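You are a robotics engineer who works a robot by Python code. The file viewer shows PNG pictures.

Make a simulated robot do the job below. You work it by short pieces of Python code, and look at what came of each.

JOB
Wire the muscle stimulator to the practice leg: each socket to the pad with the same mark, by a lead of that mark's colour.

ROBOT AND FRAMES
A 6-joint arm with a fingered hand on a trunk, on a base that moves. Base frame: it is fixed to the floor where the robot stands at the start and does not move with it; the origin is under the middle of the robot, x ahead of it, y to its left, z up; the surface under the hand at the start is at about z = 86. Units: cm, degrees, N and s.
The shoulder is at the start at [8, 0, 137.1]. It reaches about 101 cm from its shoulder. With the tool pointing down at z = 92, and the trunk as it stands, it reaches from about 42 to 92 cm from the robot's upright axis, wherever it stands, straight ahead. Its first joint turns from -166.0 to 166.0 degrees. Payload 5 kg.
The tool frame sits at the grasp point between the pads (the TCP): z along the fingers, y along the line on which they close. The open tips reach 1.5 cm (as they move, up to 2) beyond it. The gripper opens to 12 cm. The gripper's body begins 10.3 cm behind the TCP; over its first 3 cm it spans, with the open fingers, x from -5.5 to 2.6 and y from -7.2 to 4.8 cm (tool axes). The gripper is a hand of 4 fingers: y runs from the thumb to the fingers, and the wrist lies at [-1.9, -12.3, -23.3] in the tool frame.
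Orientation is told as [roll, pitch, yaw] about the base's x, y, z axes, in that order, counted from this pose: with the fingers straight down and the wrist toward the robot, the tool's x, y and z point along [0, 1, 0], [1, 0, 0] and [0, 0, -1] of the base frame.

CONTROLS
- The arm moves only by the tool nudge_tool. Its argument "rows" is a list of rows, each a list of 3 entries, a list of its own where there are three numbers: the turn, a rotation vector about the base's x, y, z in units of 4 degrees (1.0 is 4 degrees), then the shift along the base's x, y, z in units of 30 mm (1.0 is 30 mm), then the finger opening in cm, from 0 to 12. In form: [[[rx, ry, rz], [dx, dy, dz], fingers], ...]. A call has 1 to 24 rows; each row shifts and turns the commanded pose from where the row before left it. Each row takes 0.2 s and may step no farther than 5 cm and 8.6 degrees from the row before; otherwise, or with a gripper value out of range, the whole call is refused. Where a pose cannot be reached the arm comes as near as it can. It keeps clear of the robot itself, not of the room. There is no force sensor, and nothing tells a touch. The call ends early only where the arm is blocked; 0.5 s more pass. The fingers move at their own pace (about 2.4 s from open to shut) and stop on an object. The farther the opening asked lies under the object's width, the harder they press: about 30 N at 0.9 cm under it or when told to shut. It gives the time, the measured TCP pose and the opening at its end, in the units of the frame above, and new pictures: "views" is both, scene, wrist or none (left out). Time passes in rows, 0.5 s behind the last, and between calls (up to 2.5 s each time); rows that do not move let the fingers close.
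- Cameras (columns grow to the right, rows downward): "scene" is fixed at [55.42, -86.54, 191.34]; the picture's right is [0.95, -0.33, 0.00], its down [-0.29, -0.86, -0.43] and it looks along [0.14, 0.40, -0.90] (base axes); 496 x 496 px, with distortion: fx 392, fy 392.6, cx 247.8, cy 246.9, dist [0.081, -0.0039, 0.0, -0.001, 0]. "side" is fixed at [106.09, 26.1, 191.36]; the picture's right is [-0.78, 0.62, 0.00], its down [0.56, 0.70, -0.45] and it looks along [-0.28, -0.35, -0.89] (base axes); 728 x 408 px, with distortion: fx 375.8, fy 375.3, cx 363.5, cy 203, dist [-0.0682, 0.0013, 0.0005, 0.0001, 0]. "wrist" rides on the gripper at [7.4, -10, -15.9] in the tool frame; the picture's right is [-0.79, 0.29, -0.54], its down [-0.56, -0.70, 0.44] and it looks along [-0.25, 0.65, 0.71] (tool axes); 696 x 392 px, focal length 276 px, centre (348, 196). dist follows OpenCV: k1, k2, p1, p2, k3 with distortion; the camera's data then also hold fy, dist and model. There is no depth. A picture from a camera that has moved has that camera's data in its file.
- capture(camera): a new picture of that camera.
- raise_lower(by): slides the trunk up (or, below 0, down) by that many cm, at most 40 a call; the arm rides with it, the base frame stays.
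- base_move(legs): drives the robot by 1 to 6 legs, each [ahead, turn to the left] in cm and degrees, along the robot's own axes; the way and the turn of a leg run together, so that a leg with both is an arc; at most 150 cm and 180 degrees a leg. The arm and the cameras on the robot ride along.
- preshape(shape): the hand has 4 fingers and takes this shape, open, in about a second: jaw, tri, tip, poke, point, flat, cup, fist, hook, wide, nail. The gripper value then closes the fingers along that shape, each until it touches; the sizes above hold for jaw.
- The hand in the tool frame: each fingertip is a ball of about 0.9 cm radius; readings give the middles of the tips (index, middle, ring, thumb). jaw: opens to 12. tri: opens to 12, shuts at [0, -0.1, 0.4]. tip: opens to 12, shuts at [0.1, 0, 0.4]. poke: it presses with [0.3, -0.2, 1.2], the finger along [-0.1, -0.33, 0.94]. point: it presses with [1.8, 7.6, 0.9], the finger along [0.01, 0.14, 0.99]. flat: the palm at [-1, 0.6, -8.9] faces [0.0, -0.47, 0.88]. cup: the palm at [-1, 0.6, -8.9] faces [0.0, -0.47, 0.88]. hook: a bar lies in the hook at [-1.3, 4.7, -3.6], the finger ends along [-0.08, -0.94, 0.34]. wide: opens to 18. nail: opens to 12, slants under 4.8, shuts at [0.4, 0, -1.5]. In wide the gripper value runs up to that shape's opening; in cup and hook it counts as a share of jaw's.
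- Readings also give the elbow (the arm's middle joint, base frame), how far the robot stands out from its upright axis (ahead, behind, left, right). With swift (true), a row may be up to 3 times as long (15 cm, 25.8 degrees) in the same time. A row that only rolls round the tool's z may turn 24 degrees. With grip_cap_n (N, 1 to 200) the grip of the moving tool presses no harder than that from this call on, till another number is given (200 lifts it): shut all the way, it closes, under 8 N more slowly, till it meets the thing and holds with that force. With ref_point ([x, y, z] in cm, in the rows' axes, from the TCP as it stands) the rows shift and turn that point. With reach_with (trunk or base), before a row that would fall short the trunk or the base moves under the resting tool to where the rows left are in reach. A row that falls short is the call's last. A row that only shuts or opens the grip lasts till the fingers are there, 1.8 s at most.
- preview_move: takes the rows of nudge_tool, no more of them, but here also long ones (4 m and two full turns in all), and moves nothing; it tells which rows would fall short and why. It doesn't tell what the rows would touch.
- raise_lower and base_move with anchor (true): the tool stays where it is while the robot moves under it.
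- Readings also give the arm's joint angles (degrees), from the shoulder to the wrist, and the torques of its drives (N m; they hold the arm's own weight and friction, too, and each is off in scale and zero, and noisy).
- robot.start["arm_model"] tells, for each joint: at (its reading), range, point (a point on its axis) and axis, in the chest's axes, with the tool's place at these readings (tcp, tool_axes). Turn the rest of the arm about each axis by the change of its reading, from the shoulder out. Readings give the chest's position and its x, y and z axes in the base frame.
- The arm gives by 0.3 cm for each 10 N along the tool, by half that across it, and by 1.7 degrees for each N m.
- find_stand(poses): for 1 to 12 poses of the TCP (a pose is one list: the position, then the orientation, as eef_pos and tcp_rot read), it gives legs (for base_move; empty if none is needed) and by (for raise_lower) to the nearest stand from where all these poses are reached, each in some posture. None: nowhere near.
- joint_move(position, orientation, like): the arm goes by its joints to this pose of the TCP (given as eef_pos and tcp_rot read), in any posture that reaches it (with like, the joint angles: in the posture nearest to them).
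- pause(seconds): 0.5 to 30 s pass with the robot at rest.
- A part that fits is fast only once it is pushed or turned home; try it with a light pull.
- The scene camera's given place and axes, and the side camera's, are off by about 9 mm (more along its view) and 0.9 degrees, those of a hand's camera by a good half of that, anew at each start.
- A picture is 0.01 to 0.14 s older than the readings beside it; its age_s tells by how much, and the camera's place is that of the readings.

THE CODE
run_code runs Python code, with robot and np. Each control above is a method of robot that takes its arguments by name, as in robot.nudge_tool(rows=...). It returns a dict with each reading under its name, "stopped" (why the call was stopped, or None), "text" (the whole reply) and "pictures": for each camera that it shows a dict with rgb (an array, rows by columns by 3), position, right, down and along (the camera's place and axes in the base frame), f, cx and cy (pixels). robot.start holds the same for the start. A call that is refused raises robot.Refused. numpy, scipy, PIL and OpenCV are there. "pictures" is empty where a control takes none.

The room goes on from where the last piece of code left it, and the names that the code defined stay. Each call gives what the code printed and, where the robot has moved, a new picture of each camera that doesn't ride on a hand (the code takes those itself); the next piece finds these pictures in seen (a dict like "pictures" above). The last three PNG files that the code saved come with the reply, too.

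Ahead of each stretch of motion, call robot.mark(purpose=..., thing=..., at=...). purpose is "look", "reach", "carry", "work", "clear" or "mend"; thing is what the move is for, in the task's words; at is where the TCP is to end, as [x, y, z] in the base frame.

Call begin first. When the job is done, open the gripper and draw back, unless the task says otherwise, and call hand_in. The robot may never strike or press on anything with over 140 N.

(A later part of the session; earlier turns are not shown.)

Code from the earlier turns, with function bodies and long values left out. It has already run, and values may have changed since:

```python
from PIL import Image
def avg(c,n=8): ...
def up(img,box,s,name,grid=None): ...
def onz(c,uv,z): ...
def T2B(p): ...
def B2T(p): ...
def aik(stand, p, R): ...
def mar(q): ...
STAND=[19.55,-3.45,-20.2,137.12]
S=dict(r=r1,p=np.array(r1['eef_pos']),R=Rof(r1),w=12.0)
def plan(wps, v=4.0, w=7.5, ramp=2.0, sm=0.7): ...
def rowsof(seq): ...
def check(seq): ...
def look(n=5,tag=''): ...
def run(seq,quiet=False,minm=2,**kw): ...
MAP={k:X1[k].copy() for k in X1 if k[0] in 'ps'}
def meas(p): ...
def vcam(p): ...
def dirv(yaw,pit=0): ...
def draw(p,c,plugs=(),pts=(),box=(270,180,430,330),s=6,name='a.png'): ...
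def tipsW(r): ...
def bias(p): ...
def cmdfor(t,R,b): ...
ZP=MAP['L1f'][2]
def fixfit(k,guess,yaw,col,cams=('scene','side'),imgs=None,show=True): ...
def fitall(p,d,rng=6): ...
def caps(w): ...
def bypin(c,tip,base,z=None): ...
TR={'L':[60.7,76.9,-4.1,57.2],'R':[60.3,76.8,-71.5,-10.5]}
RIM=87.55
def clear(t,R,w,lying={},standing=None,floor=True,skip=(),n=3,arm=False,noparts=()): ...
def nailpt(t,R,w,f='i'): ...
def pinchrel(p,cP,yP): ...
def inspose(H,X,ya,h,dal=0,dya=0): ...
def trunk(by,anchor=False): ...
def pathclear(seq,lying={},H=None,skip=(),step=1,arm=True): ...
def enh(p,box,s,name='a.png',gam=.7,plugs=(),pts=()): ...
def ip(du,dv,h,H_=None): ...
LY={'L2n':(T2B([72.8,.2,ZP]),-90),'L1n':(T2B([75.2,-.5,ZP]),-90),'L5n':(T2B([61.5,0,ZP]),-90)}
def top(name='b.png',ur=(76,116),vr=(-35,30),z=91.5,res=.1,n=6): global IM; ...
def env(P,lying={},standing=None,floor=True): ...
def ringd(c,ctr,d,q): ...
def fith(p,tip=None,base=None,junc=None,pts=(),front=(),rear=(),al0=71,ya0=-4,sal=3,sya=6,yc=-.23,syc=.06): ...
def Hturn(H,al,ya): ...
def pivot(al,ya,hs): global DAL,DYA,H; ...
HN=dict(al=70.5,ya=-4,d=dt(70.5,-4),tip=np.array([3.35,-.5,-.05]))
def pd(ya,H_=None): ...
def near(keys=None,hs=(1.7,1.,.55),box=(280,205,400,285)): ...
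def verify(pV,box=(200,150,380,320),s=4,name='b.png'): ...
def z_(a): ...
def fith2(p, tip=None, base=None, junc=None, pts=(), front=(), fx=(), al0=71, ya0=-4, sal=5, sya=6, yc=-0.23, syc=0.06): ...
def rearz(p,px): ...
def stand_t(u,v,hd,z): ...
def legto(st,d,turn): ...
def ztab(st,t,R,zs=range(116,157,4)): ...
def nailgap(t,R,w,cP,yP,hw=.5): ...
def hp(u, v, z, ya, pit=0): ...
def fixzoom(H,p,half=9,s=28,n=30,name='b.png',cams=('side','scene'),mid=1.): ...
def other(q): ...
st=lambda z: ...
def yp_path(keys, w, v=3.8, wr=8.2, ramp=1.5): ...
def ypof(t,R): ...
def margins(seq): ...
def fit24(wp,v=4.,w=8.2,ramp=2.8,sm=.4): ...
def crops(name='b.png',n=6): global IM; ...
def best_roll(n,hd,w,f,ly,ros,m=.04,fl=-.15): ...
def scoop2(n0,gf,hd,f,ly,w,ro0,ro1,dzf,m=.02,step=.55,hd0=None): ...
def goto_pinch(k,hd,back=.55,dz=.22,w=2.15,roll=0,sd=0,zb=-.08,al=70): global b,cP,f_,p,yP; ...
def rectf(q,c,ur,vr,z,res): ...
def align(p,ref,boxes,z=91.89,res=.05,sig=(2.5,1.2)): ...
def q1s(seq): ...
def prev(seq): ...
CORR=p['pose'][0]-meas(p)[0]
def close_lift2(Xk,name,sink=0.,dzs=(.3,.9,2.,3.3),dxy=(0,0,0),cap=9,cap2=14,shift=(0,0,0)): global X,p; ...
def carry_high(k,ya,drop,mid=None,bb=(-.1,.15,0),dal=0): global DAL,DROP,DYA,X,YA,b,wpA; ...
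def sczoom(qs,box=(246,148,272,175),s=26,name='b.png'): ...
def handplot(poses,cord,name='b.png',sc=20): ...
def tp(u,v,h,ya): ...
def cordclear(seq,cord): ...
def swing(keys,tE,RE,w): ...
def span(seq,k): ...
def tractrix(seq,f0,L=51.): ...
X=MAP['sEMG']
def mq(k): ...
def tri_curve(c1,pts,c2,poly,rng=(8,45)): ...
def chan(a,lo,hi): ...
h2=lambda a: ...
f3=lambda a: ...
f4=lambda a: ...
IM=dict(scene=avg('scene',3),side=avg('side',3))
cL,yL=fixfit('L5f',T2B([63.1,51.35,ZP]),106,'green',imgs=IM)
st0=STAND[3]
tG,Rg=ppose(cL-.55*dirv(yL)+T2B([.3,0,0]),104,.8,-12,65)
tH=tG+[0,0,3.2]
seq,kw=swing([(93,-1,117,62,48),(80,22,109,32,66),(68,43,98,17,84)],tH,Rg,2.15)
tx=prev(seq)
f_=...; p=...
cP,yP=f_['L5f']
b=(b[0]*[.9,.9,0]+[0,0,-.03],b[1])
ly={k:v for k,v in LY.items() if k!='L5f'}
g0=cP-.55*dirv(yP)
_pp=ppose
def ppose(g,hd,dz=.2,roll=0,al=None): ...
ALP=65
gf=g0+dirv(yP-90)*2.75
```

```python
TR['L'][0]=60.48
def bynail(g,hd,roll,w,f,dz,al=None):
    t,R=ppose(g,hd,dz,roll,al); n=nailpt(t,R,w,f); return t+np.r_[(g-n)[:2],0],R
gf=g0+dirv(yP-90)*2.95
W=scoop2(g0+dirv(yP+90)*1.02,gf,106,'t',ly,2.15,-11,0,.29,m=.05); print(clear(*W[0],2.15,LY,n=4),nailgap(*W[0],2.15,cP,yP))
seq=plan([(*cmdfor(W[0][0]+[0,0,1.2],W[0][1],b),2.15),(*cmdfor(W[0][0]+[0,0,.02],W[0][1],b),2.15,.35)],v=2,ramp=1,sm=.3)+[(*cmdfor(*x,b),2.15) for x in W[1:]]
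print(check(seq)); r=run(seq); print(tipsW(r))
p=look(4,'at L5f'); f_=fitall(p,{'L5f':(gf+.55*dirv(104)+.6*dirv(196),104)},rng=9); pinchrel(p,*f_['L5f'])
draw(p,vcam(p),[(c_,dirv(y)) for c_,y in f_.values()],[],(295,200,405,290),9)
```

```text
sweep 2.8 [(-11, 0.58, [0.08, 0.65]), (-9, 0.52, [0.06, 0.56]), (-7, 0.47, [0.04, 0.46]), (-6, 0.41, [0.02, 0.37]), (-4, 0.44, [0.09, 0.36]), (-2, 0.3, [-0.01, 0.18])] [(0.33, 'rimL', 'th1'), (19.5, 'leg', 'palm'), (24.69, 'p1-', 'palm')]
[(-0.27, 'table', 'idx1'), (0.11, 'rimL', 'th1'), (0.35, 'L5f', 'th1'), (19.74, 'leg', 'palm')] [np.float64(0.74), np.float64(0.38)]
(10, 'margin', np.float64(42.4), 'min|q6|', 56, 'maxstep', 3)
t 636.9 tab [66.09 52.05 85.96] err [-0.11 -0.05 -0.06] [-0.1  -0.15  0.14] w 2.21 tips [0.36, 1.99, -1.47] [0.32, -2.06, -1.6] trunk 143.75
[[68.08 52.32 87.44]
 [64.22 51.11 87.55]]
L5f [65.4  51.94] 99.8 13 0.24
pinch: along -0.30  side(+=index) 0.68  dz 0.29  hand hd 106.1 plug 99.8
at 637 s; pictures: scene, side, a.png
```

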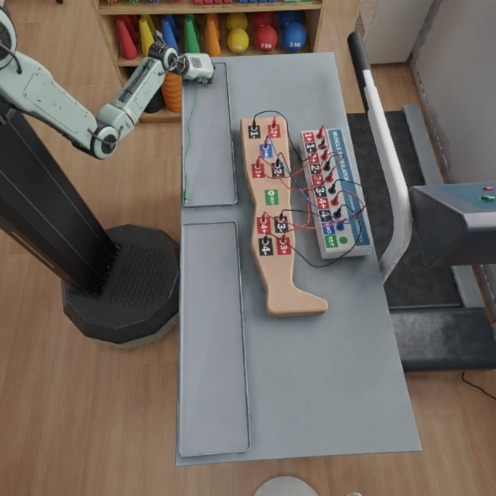

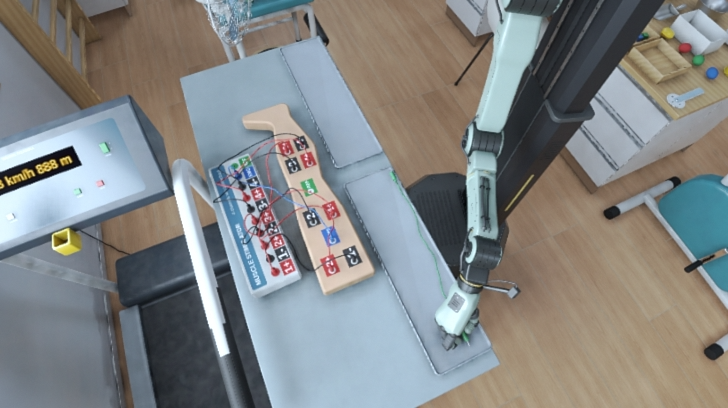

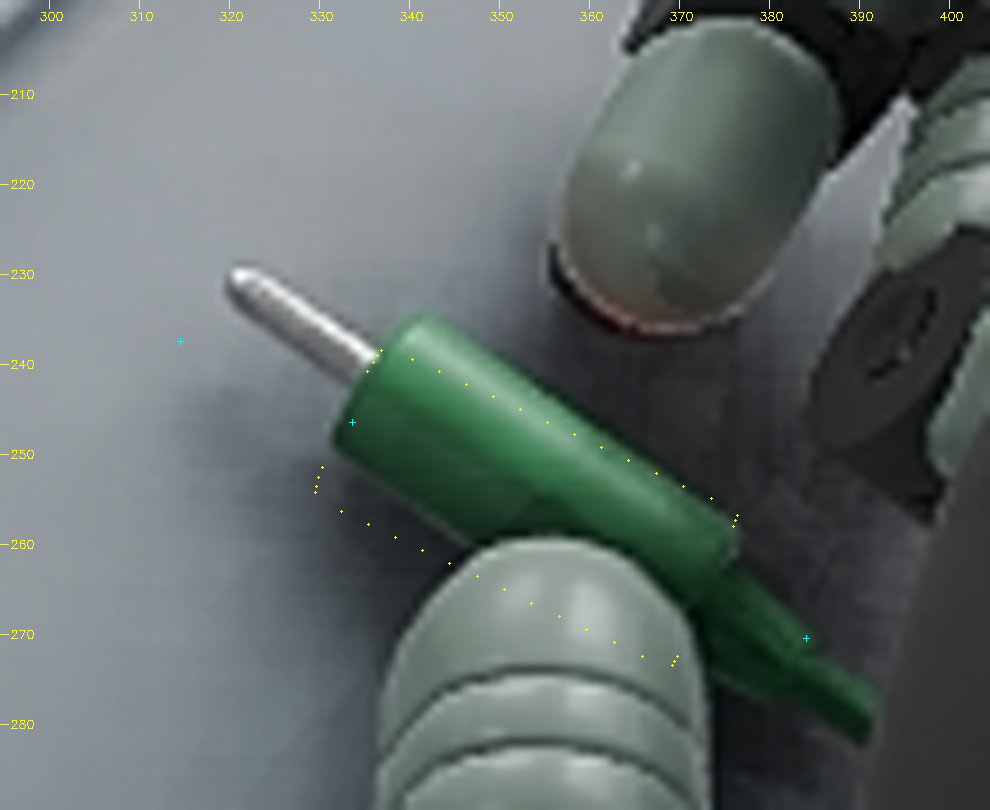

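```python
cq,yq=bypin(vcam(p),(319.8,229.8),(335.8,241.6)); pinchrel(p,cq,yq)
t0,R0=meas(p); g=t0+R0@np.array([.38,-.08,-1.6]); al_=(g-cq)@dirv(106); print('along hand axis',al_)
sh=B2T(dirv(106)*(-.58-al_)); print(sh)
close_lift2('sREF','green lead plug to socket REF',sink=.02,shift=sh,dxy=(.8,.8,0))
```

```text
bypin [65.48 52.01 87.31] 87.3 pin len 1.36
pinch: along -0.21  side(+=index) 0.64  dz 0.29  hand hd 106.1 plug 87.3
along hand axis -0.40954572547741097
[ 0.05 -0.16  0.  ]
t 638.2 tab [66.14 51.93 86.11] err [-0.1  -0.01  0.11] [-0.1  -0.15  0.14] w 0.93 tips [0.49, 1.11, -1.42] [0.36, -1.72, -1.67] trunk 143.75
[87.6  87.78]
t 639.4 tab [66.93 52.68 89.22] err [-0.12 -0.06 -0.08] [-0.1  -0.15  0.14] w 0.37 tips [0.53, 0.96, -1.38] [0.21, -1.53, -1.69] trunk 143.74
at 639 s; pictures: scene, side, a.png
```

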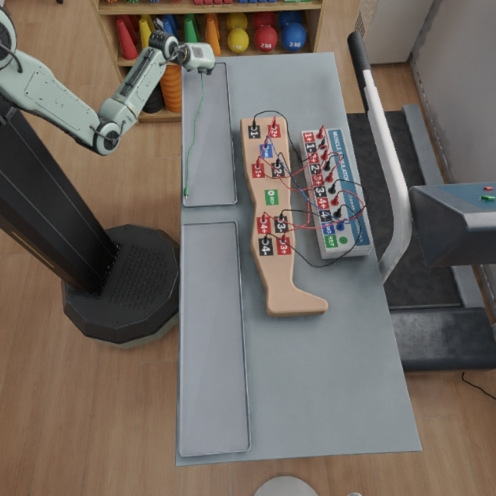

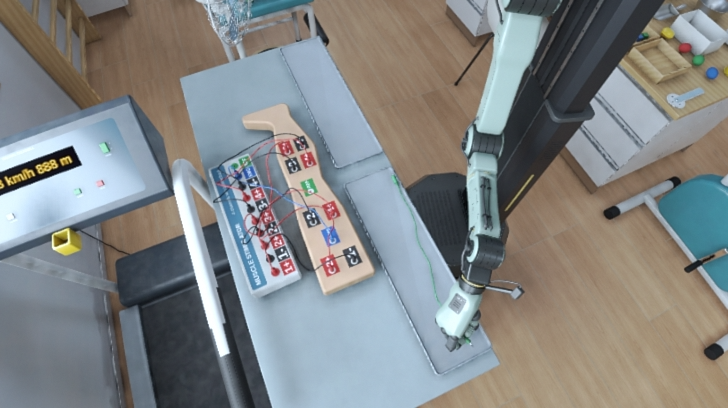

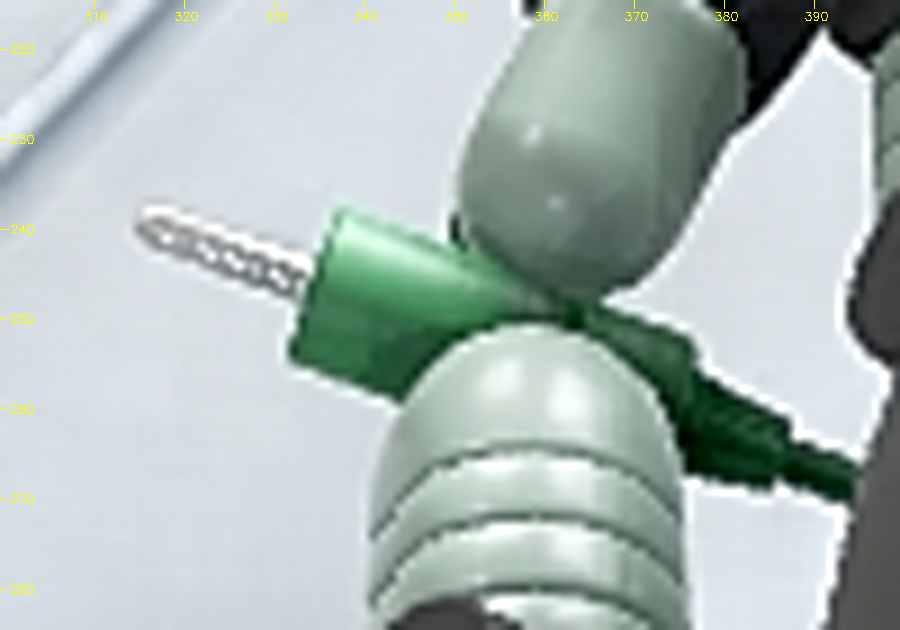

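```python
import inspect
p=look(5)
p['pose']=meas(p)
LY.pop('L5f',None)
H=fith2(p,tip=(314.6,239.0),base=(334.3,246.3),junc=(386,265),pts=[(341,238.8),(347,241),(369,249.8),(375,252.3),(333,255.2),(338,257),(343,258.8)],al0=66,yc=-.3)
print(p.keys()); print(ypof(*p['pose']), B2T(p['pose'][0]))
print(LY)
```

```text
in hand [ 0.4  -0.3  -0.8  67.28  0.12] sd [0.04 0.05 0.09 4.19 2.47] tip [ 2.93 -0.29  0.26] worst 2.0 back 0.27 off 0.67 tip-hole [-41.01  76.33  -1.6 ] dir [-0.28  0.96  0.04] [ 0.2  0.5 -0.7 -1.3  0.2  0.7  1.1 -2.   0.5  0.9 -1.2  0.2 -0.6 -0.   0.3  0.7]
dict_keys(['position', 'right', 'down', 'along', 'f', 'cx', 'cy', 'age_s', 'rgb', 'f32', 'r', 'cmd', 'tag', 'pose'])
(np.float64(66.9241351079882), np.float64(52.348913401032924), np.float64(90.89917672271795), np.float64(20.116863004248255), np.float64(95.55767706152432)) [66.91 52.69 89.29]
{'L5n': (array([ 59.4 , -15.92,  87.31]), -90)}
at 639 s; pictures: none, as the robot has not moved
```

```python
t0,R0=p['pose']
enh(p,(300,215,400,285),9,gam=.8,plugs=[(t0+R0@H['c'],R0@H['d'])])
print(CORR,STAND,S['w'],B2T(S['p']))
```

```text
[-0.02  0.3   0.06] [np.float64(24.12), np.float64(-5.66), np.float64(-32.26289605483938), 143.79] 0.0 [67.04 52.74 89.3 ]
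at 639 s; pictures: a.png
```

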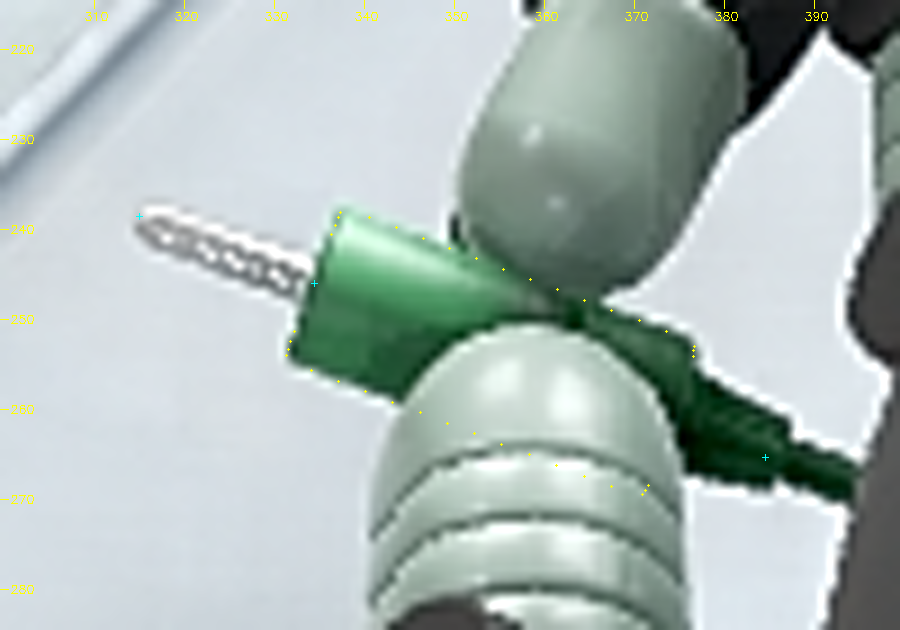

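```python
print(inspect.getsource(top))
for k in sorted(MAP): print(k,B2T(MAP[k]))
im=top('side',(55,120),(-35,65),88,.1,4)
```

```text
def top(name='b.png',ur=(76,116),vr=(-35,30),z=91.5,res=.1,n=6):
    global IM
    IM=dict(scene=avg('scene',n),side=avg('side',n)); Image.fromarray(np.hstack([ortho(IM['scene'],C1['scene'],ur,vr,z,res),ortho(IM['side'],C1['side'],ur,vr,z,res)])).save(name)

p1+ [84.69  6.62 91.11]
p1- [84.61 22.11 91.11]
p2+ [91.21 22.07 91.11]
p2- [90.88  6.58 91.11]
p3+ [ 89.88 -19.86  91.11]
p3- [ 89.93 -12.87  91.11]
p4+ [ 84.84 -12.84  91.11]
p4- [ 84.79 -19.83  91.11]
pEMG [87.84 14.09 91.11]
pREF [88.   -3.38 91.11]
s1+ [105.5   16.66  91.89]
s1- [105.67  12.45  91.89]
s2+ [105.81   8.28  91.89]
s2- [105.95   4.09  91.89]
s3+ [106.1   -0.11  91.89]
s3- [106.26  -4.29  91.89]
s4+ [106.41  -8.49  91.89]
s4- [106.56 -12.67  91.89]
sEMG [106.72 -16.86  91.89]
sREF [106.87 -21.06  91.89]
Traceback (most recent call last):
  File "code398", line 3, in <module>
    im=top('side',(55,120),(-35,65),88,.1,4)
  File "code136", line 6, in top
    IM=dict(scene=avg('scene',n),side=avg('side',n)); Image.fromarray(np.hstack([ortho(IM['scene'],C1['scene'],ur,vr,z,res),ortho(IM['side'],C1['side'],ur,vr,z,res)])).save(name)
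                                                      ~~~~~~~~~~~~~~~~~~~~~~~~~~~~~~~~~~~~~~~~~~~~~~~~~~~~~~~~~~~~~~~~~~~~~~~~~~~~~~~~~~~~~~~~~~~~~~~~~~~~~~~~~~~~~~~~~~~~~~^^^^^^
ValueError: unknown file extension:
at 639 s; pictures: none, as the robot has not moved
```

```python
top('b.png',(55,120),(-35,65),88,.1,4)
Image.fromarray(IM['side']['rgb']).resize((1456,816),Image.LANCZOS).save('a.png')
```

```text
at 639 s; pictures: b.png, a.png
```

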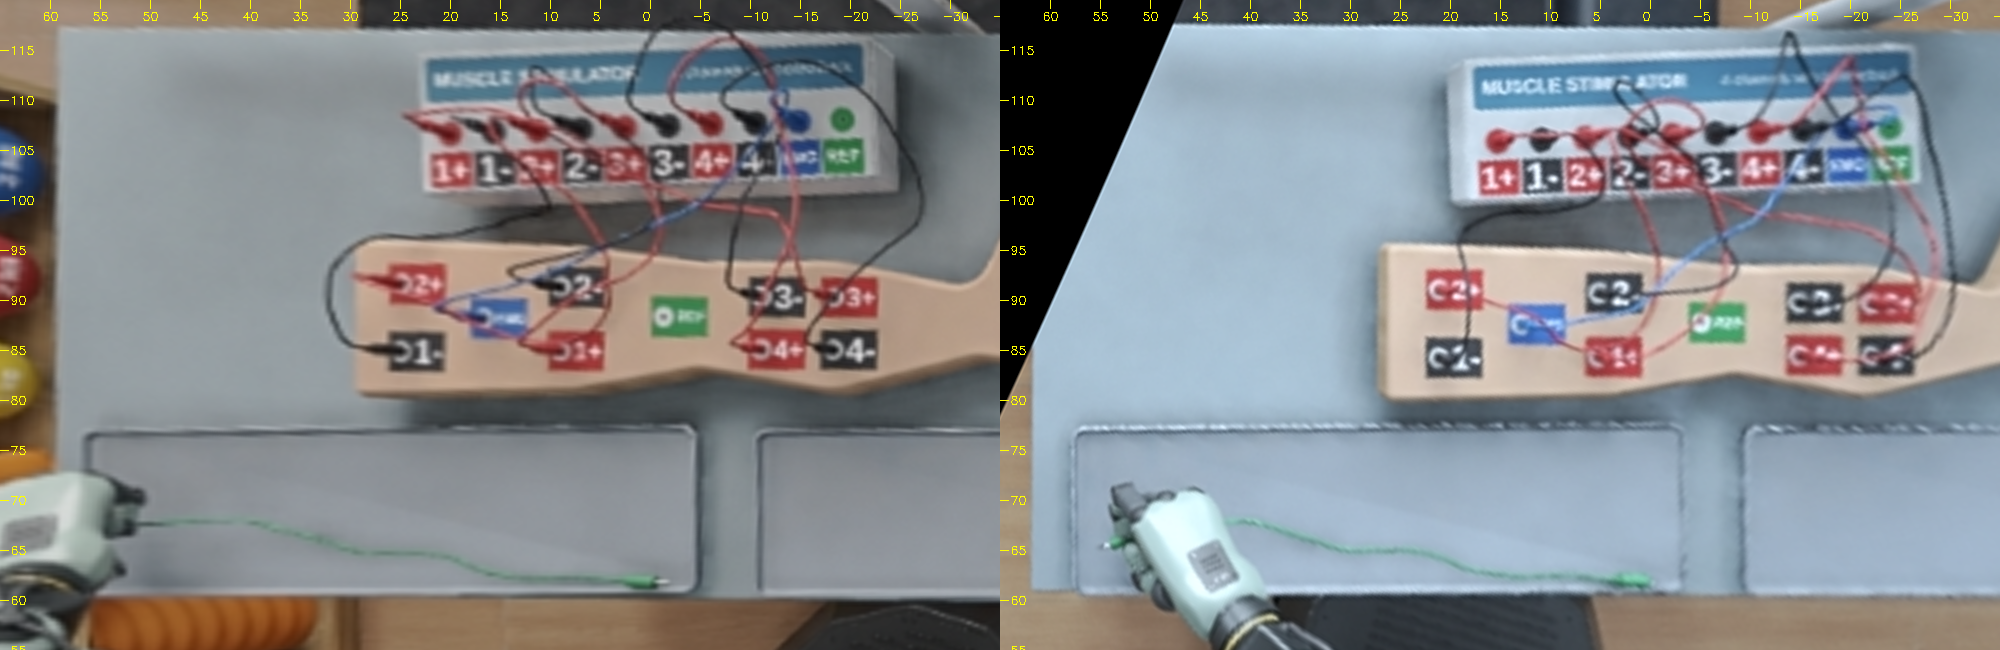

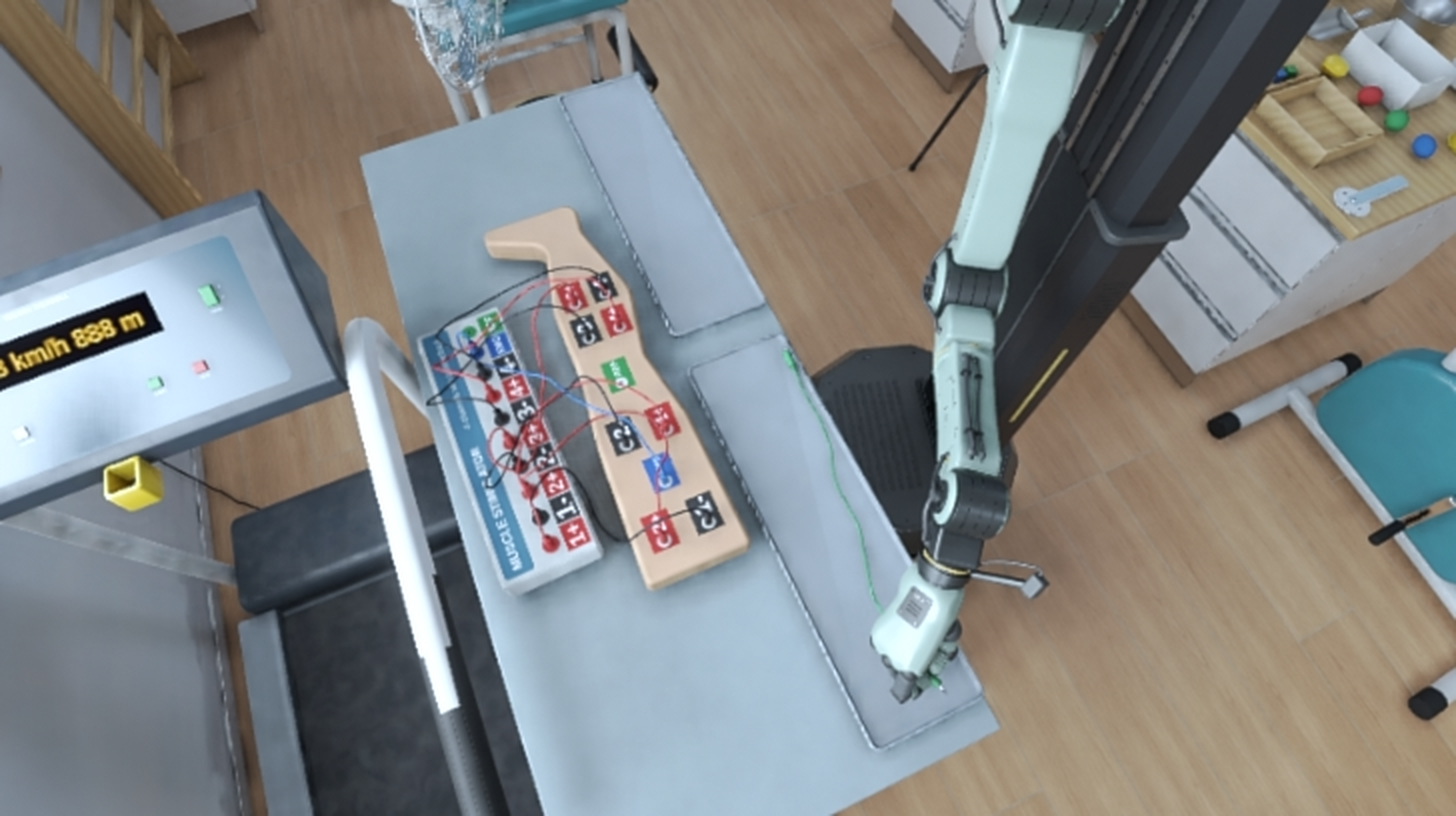

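```python
b=(np.zeros(3),np.eye(3))
z0=STAND[3]
for ya in (104,108,112):
  for dal in (0,3,6):
    t,R=inspose(H,X,ya,2.2,dal,0); t2,R2=inspose(H,X,ya,-3,dal,0)
    o=[]
    for z in (120,124,128,132,136,140,144):
        st=list(STAND); st[3]=z
        q=aik(st,t,R); q2=aik(st,t2,R2)
        o.append(None if q is None or q2 is None else (z,round(min(mar(q),mar(q2))),round(q[1])))
    print(ya,dal,o)
```

```text
104 0 [(120, 21, 54), (124, 15, 52), (128, 9, 51), (132, 0, 51), None, None, None]
104 3 [(120, 22, 55), (124, 18, 54), (128, 11, 53), (132, 2, 52), None, None, None]
104 6 [(120, 21, 57), (124, 20, 55), (128, 14, 54), (132, 4, 54), None, None, None]
108 0 [(120, 16, 57), (124, 10, 56), (128, 2, 55), None, None, None, None]
108 3 [(120, 18, 59), (124, 12, 57), (128, 4, 57), None, None, None, None]
108 6 [(120, 19, 60), (124, 14, 59), (128, 6, 58), None, None, None, None]
112 0 [(120, 10, 61), (124, 2, 60), None, None, None, None, None]
112 3 [(120, 12, 63), (124, 3, 62), None, None, None, None, None]
112 6 [(120, 13, 64), (124, 4, 64), None, None, None, None, None]
at 639 s; pictures: none, as the robot has not moved
```

```python
YA,DAL,DYA=107,3,0
keys=[(67.5,52.5,100,21,85),(69,50,112,24,70),(74,30,111,35,50),(78,8,109,60,40),(88,-5,108,85,20),(99,-14,105,103,8)]
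K=[list(ypof(S['p'],S['R']))]+keys+[list(ypof(*ip(0,0,2.2)[:2]))]
print(np.round(K[-1],1))
wp=yp_path(K,0.)
for i in range(0,len(wp),3):
    t,R,_=wp[i]; o=[]
    for z in (143.8,133,122):
        st=list(STAND); st[3]=z; q=aik(st,t,R); o.append(None if q is None else (round(mar(q)),round(q[1]),round(abs(q[4]))))
    print(i,np.round(ypof(t,R)),o,tractrix(wp[:i+2],(61.6,0)))
```

```text
[106.3 -21.   97.2 107.4   6.2]
0 [67. 52. 93. 20. 94.] [(49, 15, 66), (33, 20, 82), (17, 29, 98)] (array([61.8,  2.1]), -97)
3 [67. 52. 98. 21. 87.] [(37, 20, 78), (21, 27, 94), (7, 37, 108)] (array([62.1,  4.5]), -97)
6 [ 68.  52. 104.  22.  80.] [(25, 26, 90), (11, 34, 104), (-2, 46, 117)] (array([62.6,  7.9]), -98)
9 [ 69.  51. 111.  23.  74.] [(14, 32, 101), (2, 42, 113), (-8, 55, 123)] (array([62.9, 10.3]), -99)
12 [ 69.  49. 112.  25.  67.] [(11, 33, 104), (-1, 44, 116), (-10, 57, 125)] (array([62.9, 10.3]), -102)
15 [ 71.  44. 112.  27.  61.] [(9, 30, 106), (-3, 41, 118), (-12, 55, 127)] (array([62.9, 10.3]), -106)
18 [ 72.  38. 111.  30.  56.] [(9, 25, 106), (-4, 38, 119), (-14, 52, 129)] (array([62.9, 10.3]), -114)
21 [ 74.  32. 111.  34.  51.] [(10, 20, 105), (-5, 34, 120), (-16, 49, 131)] (array([62.9, 10.3]), -124)
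24 [ 75.  26. 111.  38.  48.] [(12, 16, 103), (-5, 30, 120), (-18, 47, 133)] (array([62.9, 10.3]), -136)
27 [ 76.  21. 110.  44.  46.] [(13, 11, 101), (-5, 27, 120), (-21, 45, 136)] (array([62.9, 10.3]), -153)
30 [ 76.  15. 110.  50.  44.] [(10, 7, 98), (-5, 24, 120), (-23, 44, 138)] (array([62.9, 10.3]), -174)
33 [ 77.  10. 109.  57.  41.] [(9, 5, 96), (-3, 22, 118), (-22, 42, 137)] (array([62.9, 10.3]), 169)
36 [ 79.   5. 109.  65.  37.] [(11, 5, 93), (2, 21, 113), (-16, 40, 131)] (array([62.9, 10.3]), 158)
39 [ 83.   1. 109.  73.  30.] [(17, 7, 90), (9, 20, 106), (-6, 38, 121)] (array([62.9, 10.3]), 152)
42 [ 87.  -4. 108.  82.  22.] [(27, 10, 87), (15, 22, 100), (4, 37, 111)] (array([62.9, 10.3]), 149)
45 [ 91.  -7. 108.  90.  16.] [(28, 16, 87), (19, 25, 96), (11, 38, 104)] (array([62.9, 10.3]), 148)
48 [ 95. -11. 107.  98.  11.] [(27, 24, 88), (21, 31, 94), (15, 41, 100)] (array([62.9, 10.3]), 147)
51 [ 99. -14. 105. 103.   8.] [(27, 33, 88), (21, 37, 94), (17, 45, 98)] (array([65.6,  8.6]), 146)
54 [102. -17. 102. 106.   7.] [(14, 43, 87), (22, 44, 93), (18, 50, 97)] (array([67.7,  7.2]), 145)
57 [105. -20.  99. 107.   6.] [None, (13, 54, 90), (20, 56, 95)] (array([69.2,  6.1]), 144)
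at 639 s; pictures: none, as the robot has not moved
```

```python
keys=[(67.3,52.5,99,21,86),(68.5,50,111,24,72),(72,30,111,35,52),(75,10,109,56,42),(81,-1,108.5,73,30),(88,-6,108,86,20)]
tE,RE=hp(95,-11,107,98,11)
seq,kw=swing(keys,tE,RE,0.)
print(check(seq),q1s(seq),pathclear(seq,{}),tractrix(seq,(61.6,0)),kw)
print(prev(seq) if not kw else robot.preview_move(rows=rowsof(seq))['text'][:300])
print([round(float(min((t+caps(w)[0]@R.T)[:,2]-caps(w)[1])),1) for t,R,w in seq])
print([tuple(np.round(ypof(t,R))[:3]) for t,R,w in seq[::2]])
```

```text
rows 24 max deg, cm [8.3 4.3]
(24, 'margin', np.float64(5.6), 'min|q6|', 63, 'maxstep', 12) [15, 16, 19, 23, 27, 30, 30, 27, 24, 21, 18, 14, 10, 7, 4, 2, 2, 4, 6, 10, 15, 20, 23, 25] ((4.01, 'table', 'idx1'), 0) (array([62.7,  8.8]), 149) {}
every row is in reach
fingertips at the last pose, as now bent (base frame): [[89.1, -34.3, 106.8], [85.0, -35.3, 110.9], [85.3, -35.8, 113.2], [88.7, -36.7, 107.0]]
[90.7, 93.0, 96.6, 100.9, 105.2, 108.9, 109.9, 109.9, 109.9, 109.9, 109.9, 109.7, 109.3, 108.7, 108.2, 107.9, 107.7, 107.6, 107.4, 107.2, 106.8, 106.4, 106.1, 106.0]
[(np.float64(67.0), np.float64(52.0), np.float64(92.0)), (np.float64(67.0), np.float64(52.0), np.float64(98.0)), (np.float64(68.0), np.float64(52.0), np.float64(106.0)), (np.float64(69.0), np.float64(47.0), np.float64(111.0)), (np.float64(71.0), np.float64(39.0), np.float64(111.0)), (np.float64(72.0), np.float64(30.0), np.float64(111.0)), (np.float64(73.0), np.float64(22.0), np.float64(110.0)), (np.float64(74.0), np.float64(13.0), np.float64(109.0)), (np.float64(77.0), np.float64(5.0), np.float64(109.0)), (np.float64(82.0), np.float64(-2.0), np.float64(108.0)), (np.float64(89.0), np.float64(-7.0), np.float64(108.0)), (np.float64(94.0), np.float64(-10.0), np.float64(107.0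))]
at 639 s; pictures: scene, side
```

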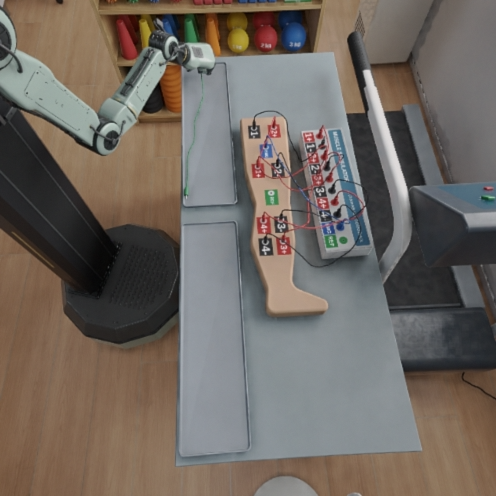

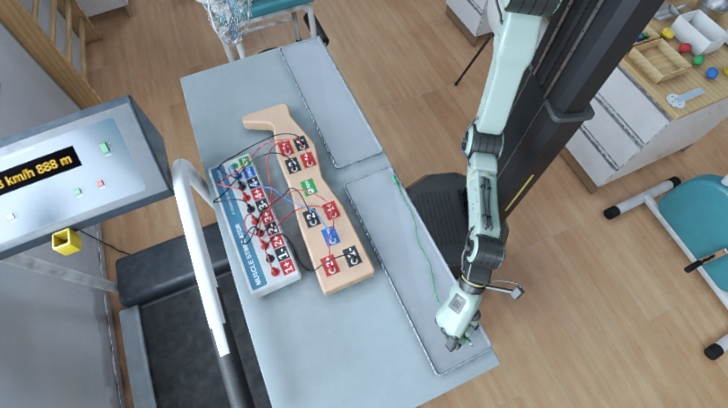

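```python
robot.mark(purpose='carry',thing='green lead, plug for socket REF',at=[float(x) for x in ip(0,0,2.2)[0]])
r=run(seq,**kw)
p=look(4,'carry sREF'); p['pose']=meas(p)
t0,R0=p['pose']
enh(p,(300,215,400,285),9,gam=.8,plugs=[(t0+R0@H['c'],R0@H['d'])])
Image.fromarray(p['rgb']).resize((1392,784),Image.LANCZOS).save('c.png')
top('b.png',(55,120),(-35,40),88,.1,4)
```

```text
t 644.7 tab [ 96.62 -10.88 106.38] err [ 0.07 -0.19 -0.14] [-0.12 -0.04  0.06] w 0.27 tips [0.53, 0.96, -1.38] [0.32, -1.52, -1.58] trunk 143.74
at 645 s; pictures: scene, side, a.png, c.png, b.png
```

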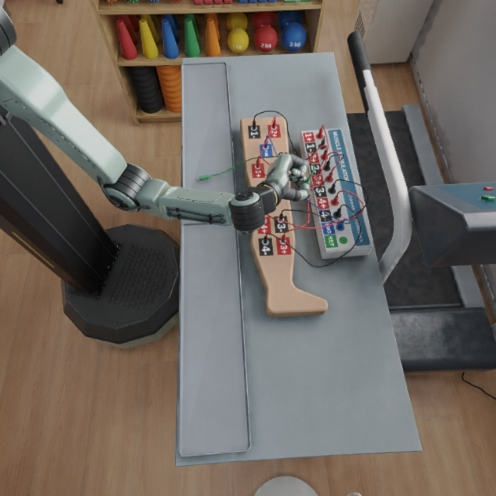

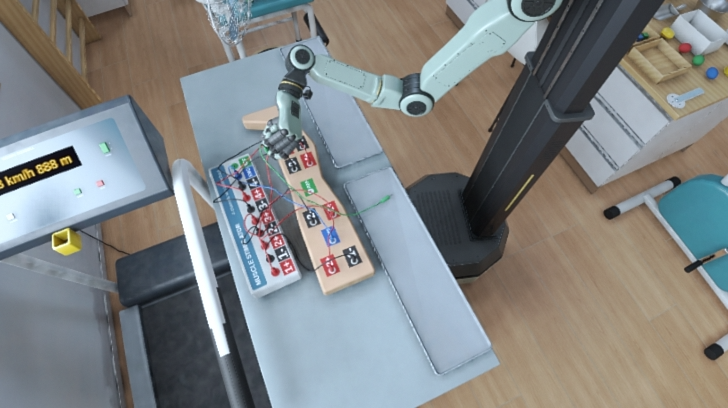

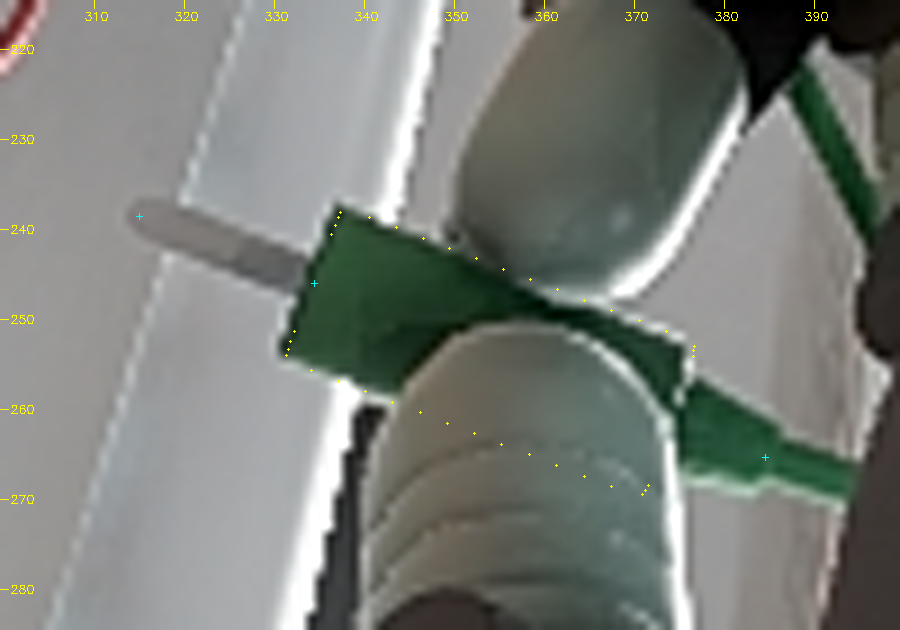

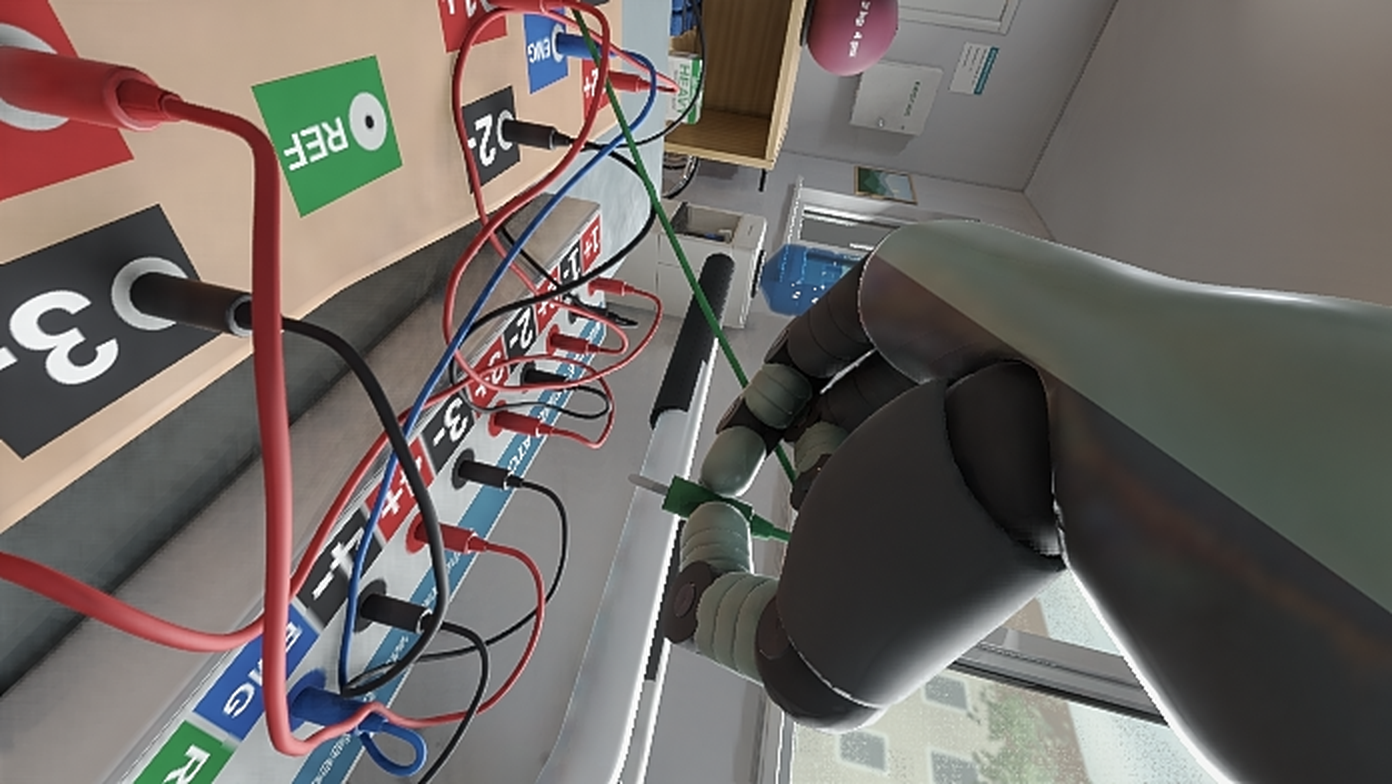

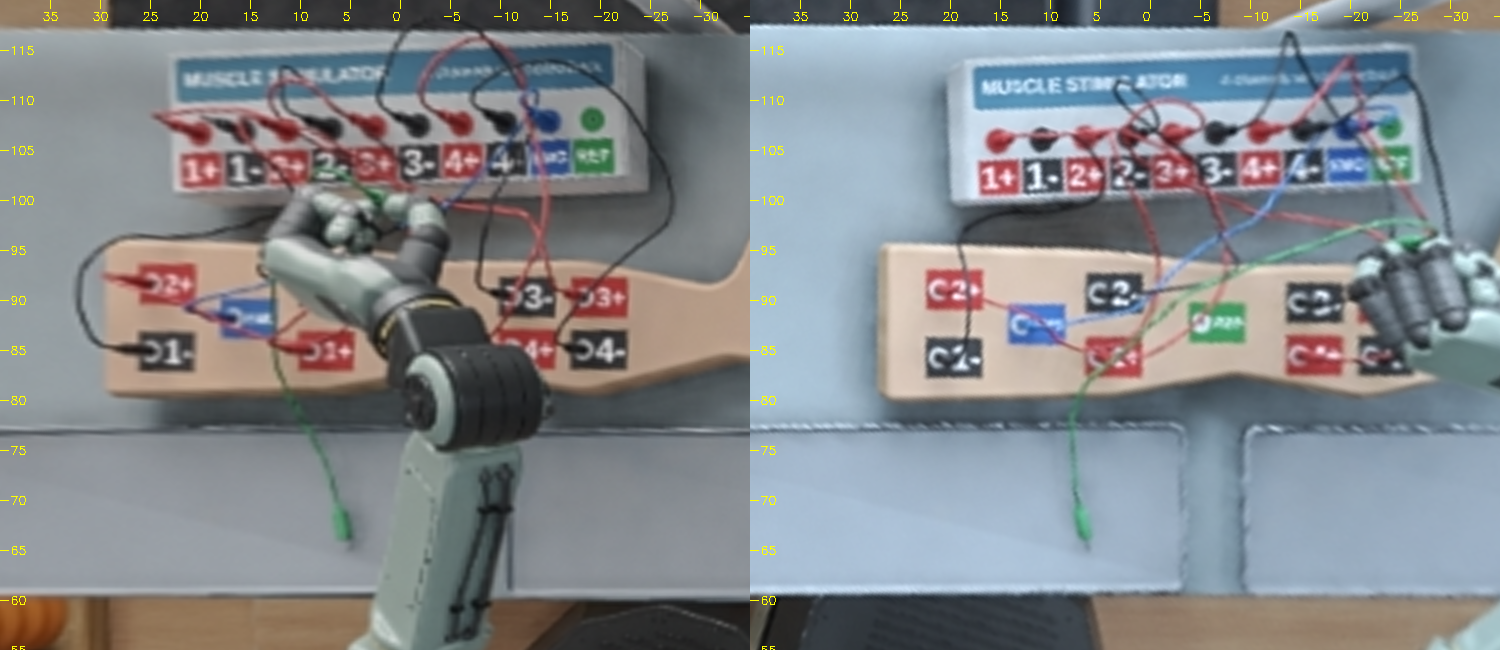

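```python
p=look(8,'cord at 1+')
a=up(p,(215,0,345,95),9) if False else None
im=Image.fromarray(np.clip(p['f32'],0,255).astype(np.uint8)).crop((215,0,345,95)).resize((1170,855),Image.BICUBIC); im.save('a.png')
IM=dict(scene=avg('scene',8),side=avg('side',8))
A=Image.fromarray(np.clip(IM['scene']['f32'],0,255).astype(np.uint8)).crop((190,135,300,205)).resize((1100,700),Image.BICUBIC)
B=Image.fromarray(np.clip(IM['side']['f32'],0,255).astype(np.uint8)).crop((290,170,400,240)).resize((1100,700),Image.BICUBIC)
A.save('b.png');B.save('c.png')
```

```text
at 645 s; pictures: a.png, b.png, c.png
```

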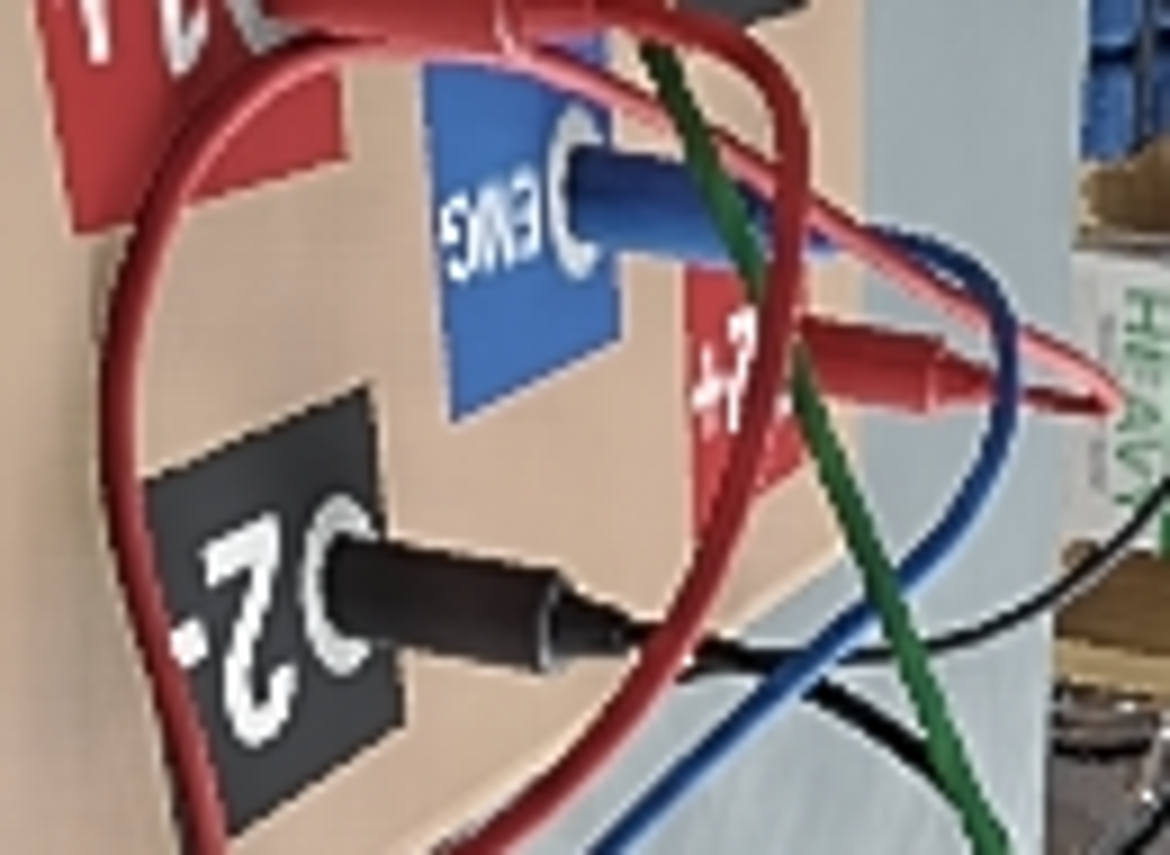

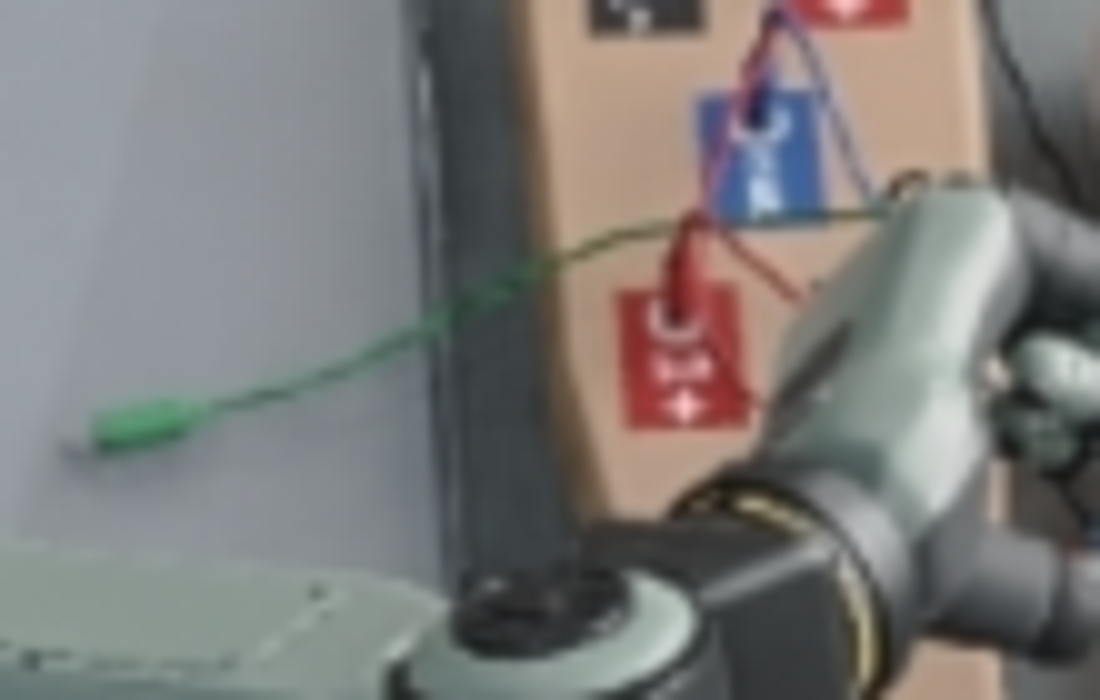

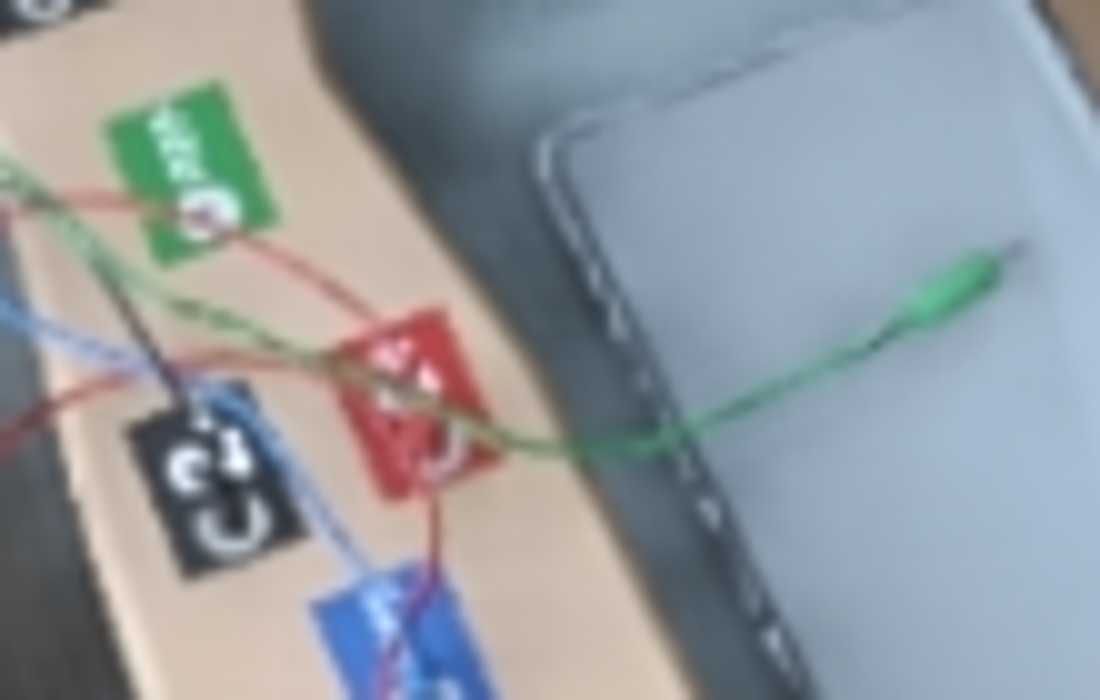

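```python
keys=[(90,-5,115,90,20),(84,-1,121,82,30),(84.5,-7.5,119.5,86,26),(91,-12,113,96,15)]
tE,RE=hp(97,-13.5,107,100,9)
seq,kw=swing(keys,tE,RE,0.)
print(check(seq),q1s(seq),pathclear(seq,{}),kw)
J=np.array([69.5,6.4,87.3])
print([round(float(np.linalg.norm(B2T(t+R@(H['c']-2.15*H['d']))-J)),1) for t,R,_ in seq])
print([np.round(ypof(t,R)).tolist() for t,R,w in seq])
print(prev(seq))
for z in (143.8,133,122):
    st=list(STAND); st[3]=z; print(z,mar(aik(st,tE,RE)))
```

```text
rows 15 max deg, cm [6.1 4. ]
(15, 'margin', np.float64(6.4), 'min|q6|', 88, 'maxstep', 12) [24, 24, 23, 22, 23, 24, 25, 25, 24, 24, 25, 26, 28, 29, 29] ((12.82, 'p3-', 'th1'), 0) {}
[38.3, 38.2, 38.1, 38.1, 38.3, 38.7, 39.3, 39.7, 39.9, 39.9, 40.0, 40.3, 40.6, 40.8, 40.9]
[[95.0, -11.0, 107.0, 98.0, 11.0], [94.0, -10.0, 109.0, 96.0, 13.0], [93.0, -8.0, 111.0, 95.0, 15.0], [91.0, -6.0, 113.0, 92.0, 18.0], [89.0, -4.0, 116.0, 88.0, 22.0], [86.0, -2.0, 119.0, 85.0, 26.0], [84.0, -2.0, 121.0, 83.0, 29.0], [84.0, -6.0, 120.0, 85.0, 27.0], [85.0, -9.0, 118.0, 88.0, 24.0], [88.0, -11.0, 116.0, 92.0, 19.0], [91.0, -12.0, 113.0, 96.0, 15.0], [93.0, -13.0, 111.0, 98.0, 12.0], [95.0, -13.0, 109.0, 99.0, 10.0], [97.0, -13.0, 107.0, 100.0, 9.0], [97.0, -14.0, 107.0, 100.0, 9.0]]
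every row is in reach
fingertips at the last pose, as now bent (base frame): [[90.4, -37.3, 106.8], [86.1, -38.3, 110.8], [86.4, -38.6, 113.1], [90.1, -39.7, 106.9]]
143.8 26.32992025029624
133 20.788064282581146
122 16.080467160166165
at 645 s; pictures: scene, side
```

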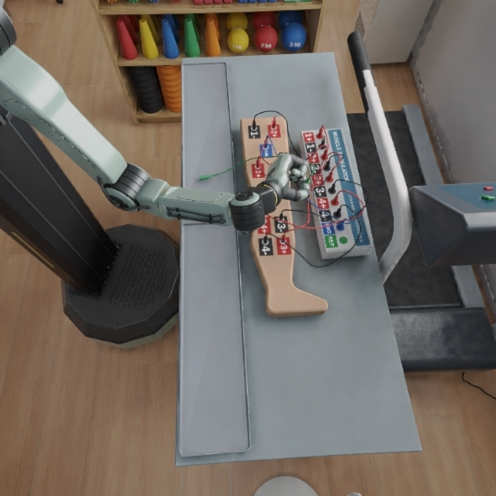

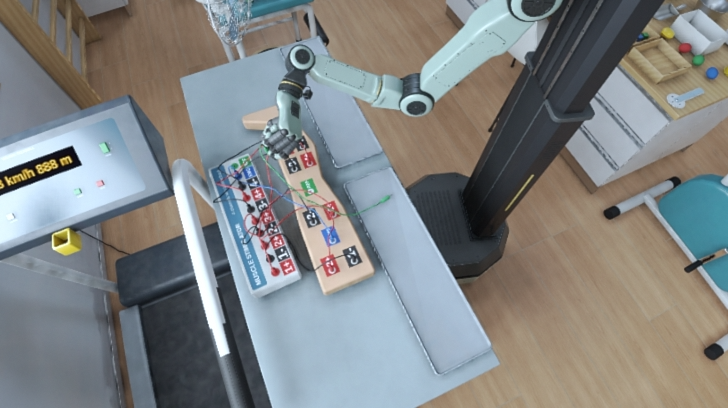

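```python
keys=[(89,-4,115.5,89,22),(82,0,121.5,79,36),(82.5,-7,120,84,31),(90,-12,113.5,95,16)]
seq,kw=swing(keys,tE,RE,0.)
print(check(seq),q1s(seq),kw); pv=prev(seq); print(pv[:30])
if pv.startswith('every') and check(seq)[2]>=5:
    robot.mark(purpose='mend',thing='green lead, cord caught behind pad plug 1+',at=[float(x) for x in tE])
    r=run(seq,**kw)
    p=look(4,'carry sREF 2'); p['pose']=meas(p); t0,R0=p['pose']
    Image.fromarray(p['rgb']).resize((1392,784),Image.LANCZOS).save('c.png')
    top('b.png',(55,120),(-35,40),88,.1,4)
```

```text
rows 16 max deg, cm [6.9 4. ]
(16, 'margin', np.float64(0.6), 'min|q6|', 88, 'maxstep', 13) [24, 23, 22, 22, 22, 24, 26, 27, 26, 24, 24, 25, 26, 27, 29, 29] {}
every row is in reach
fingerti
at 645 s; pictures: scene, side
```

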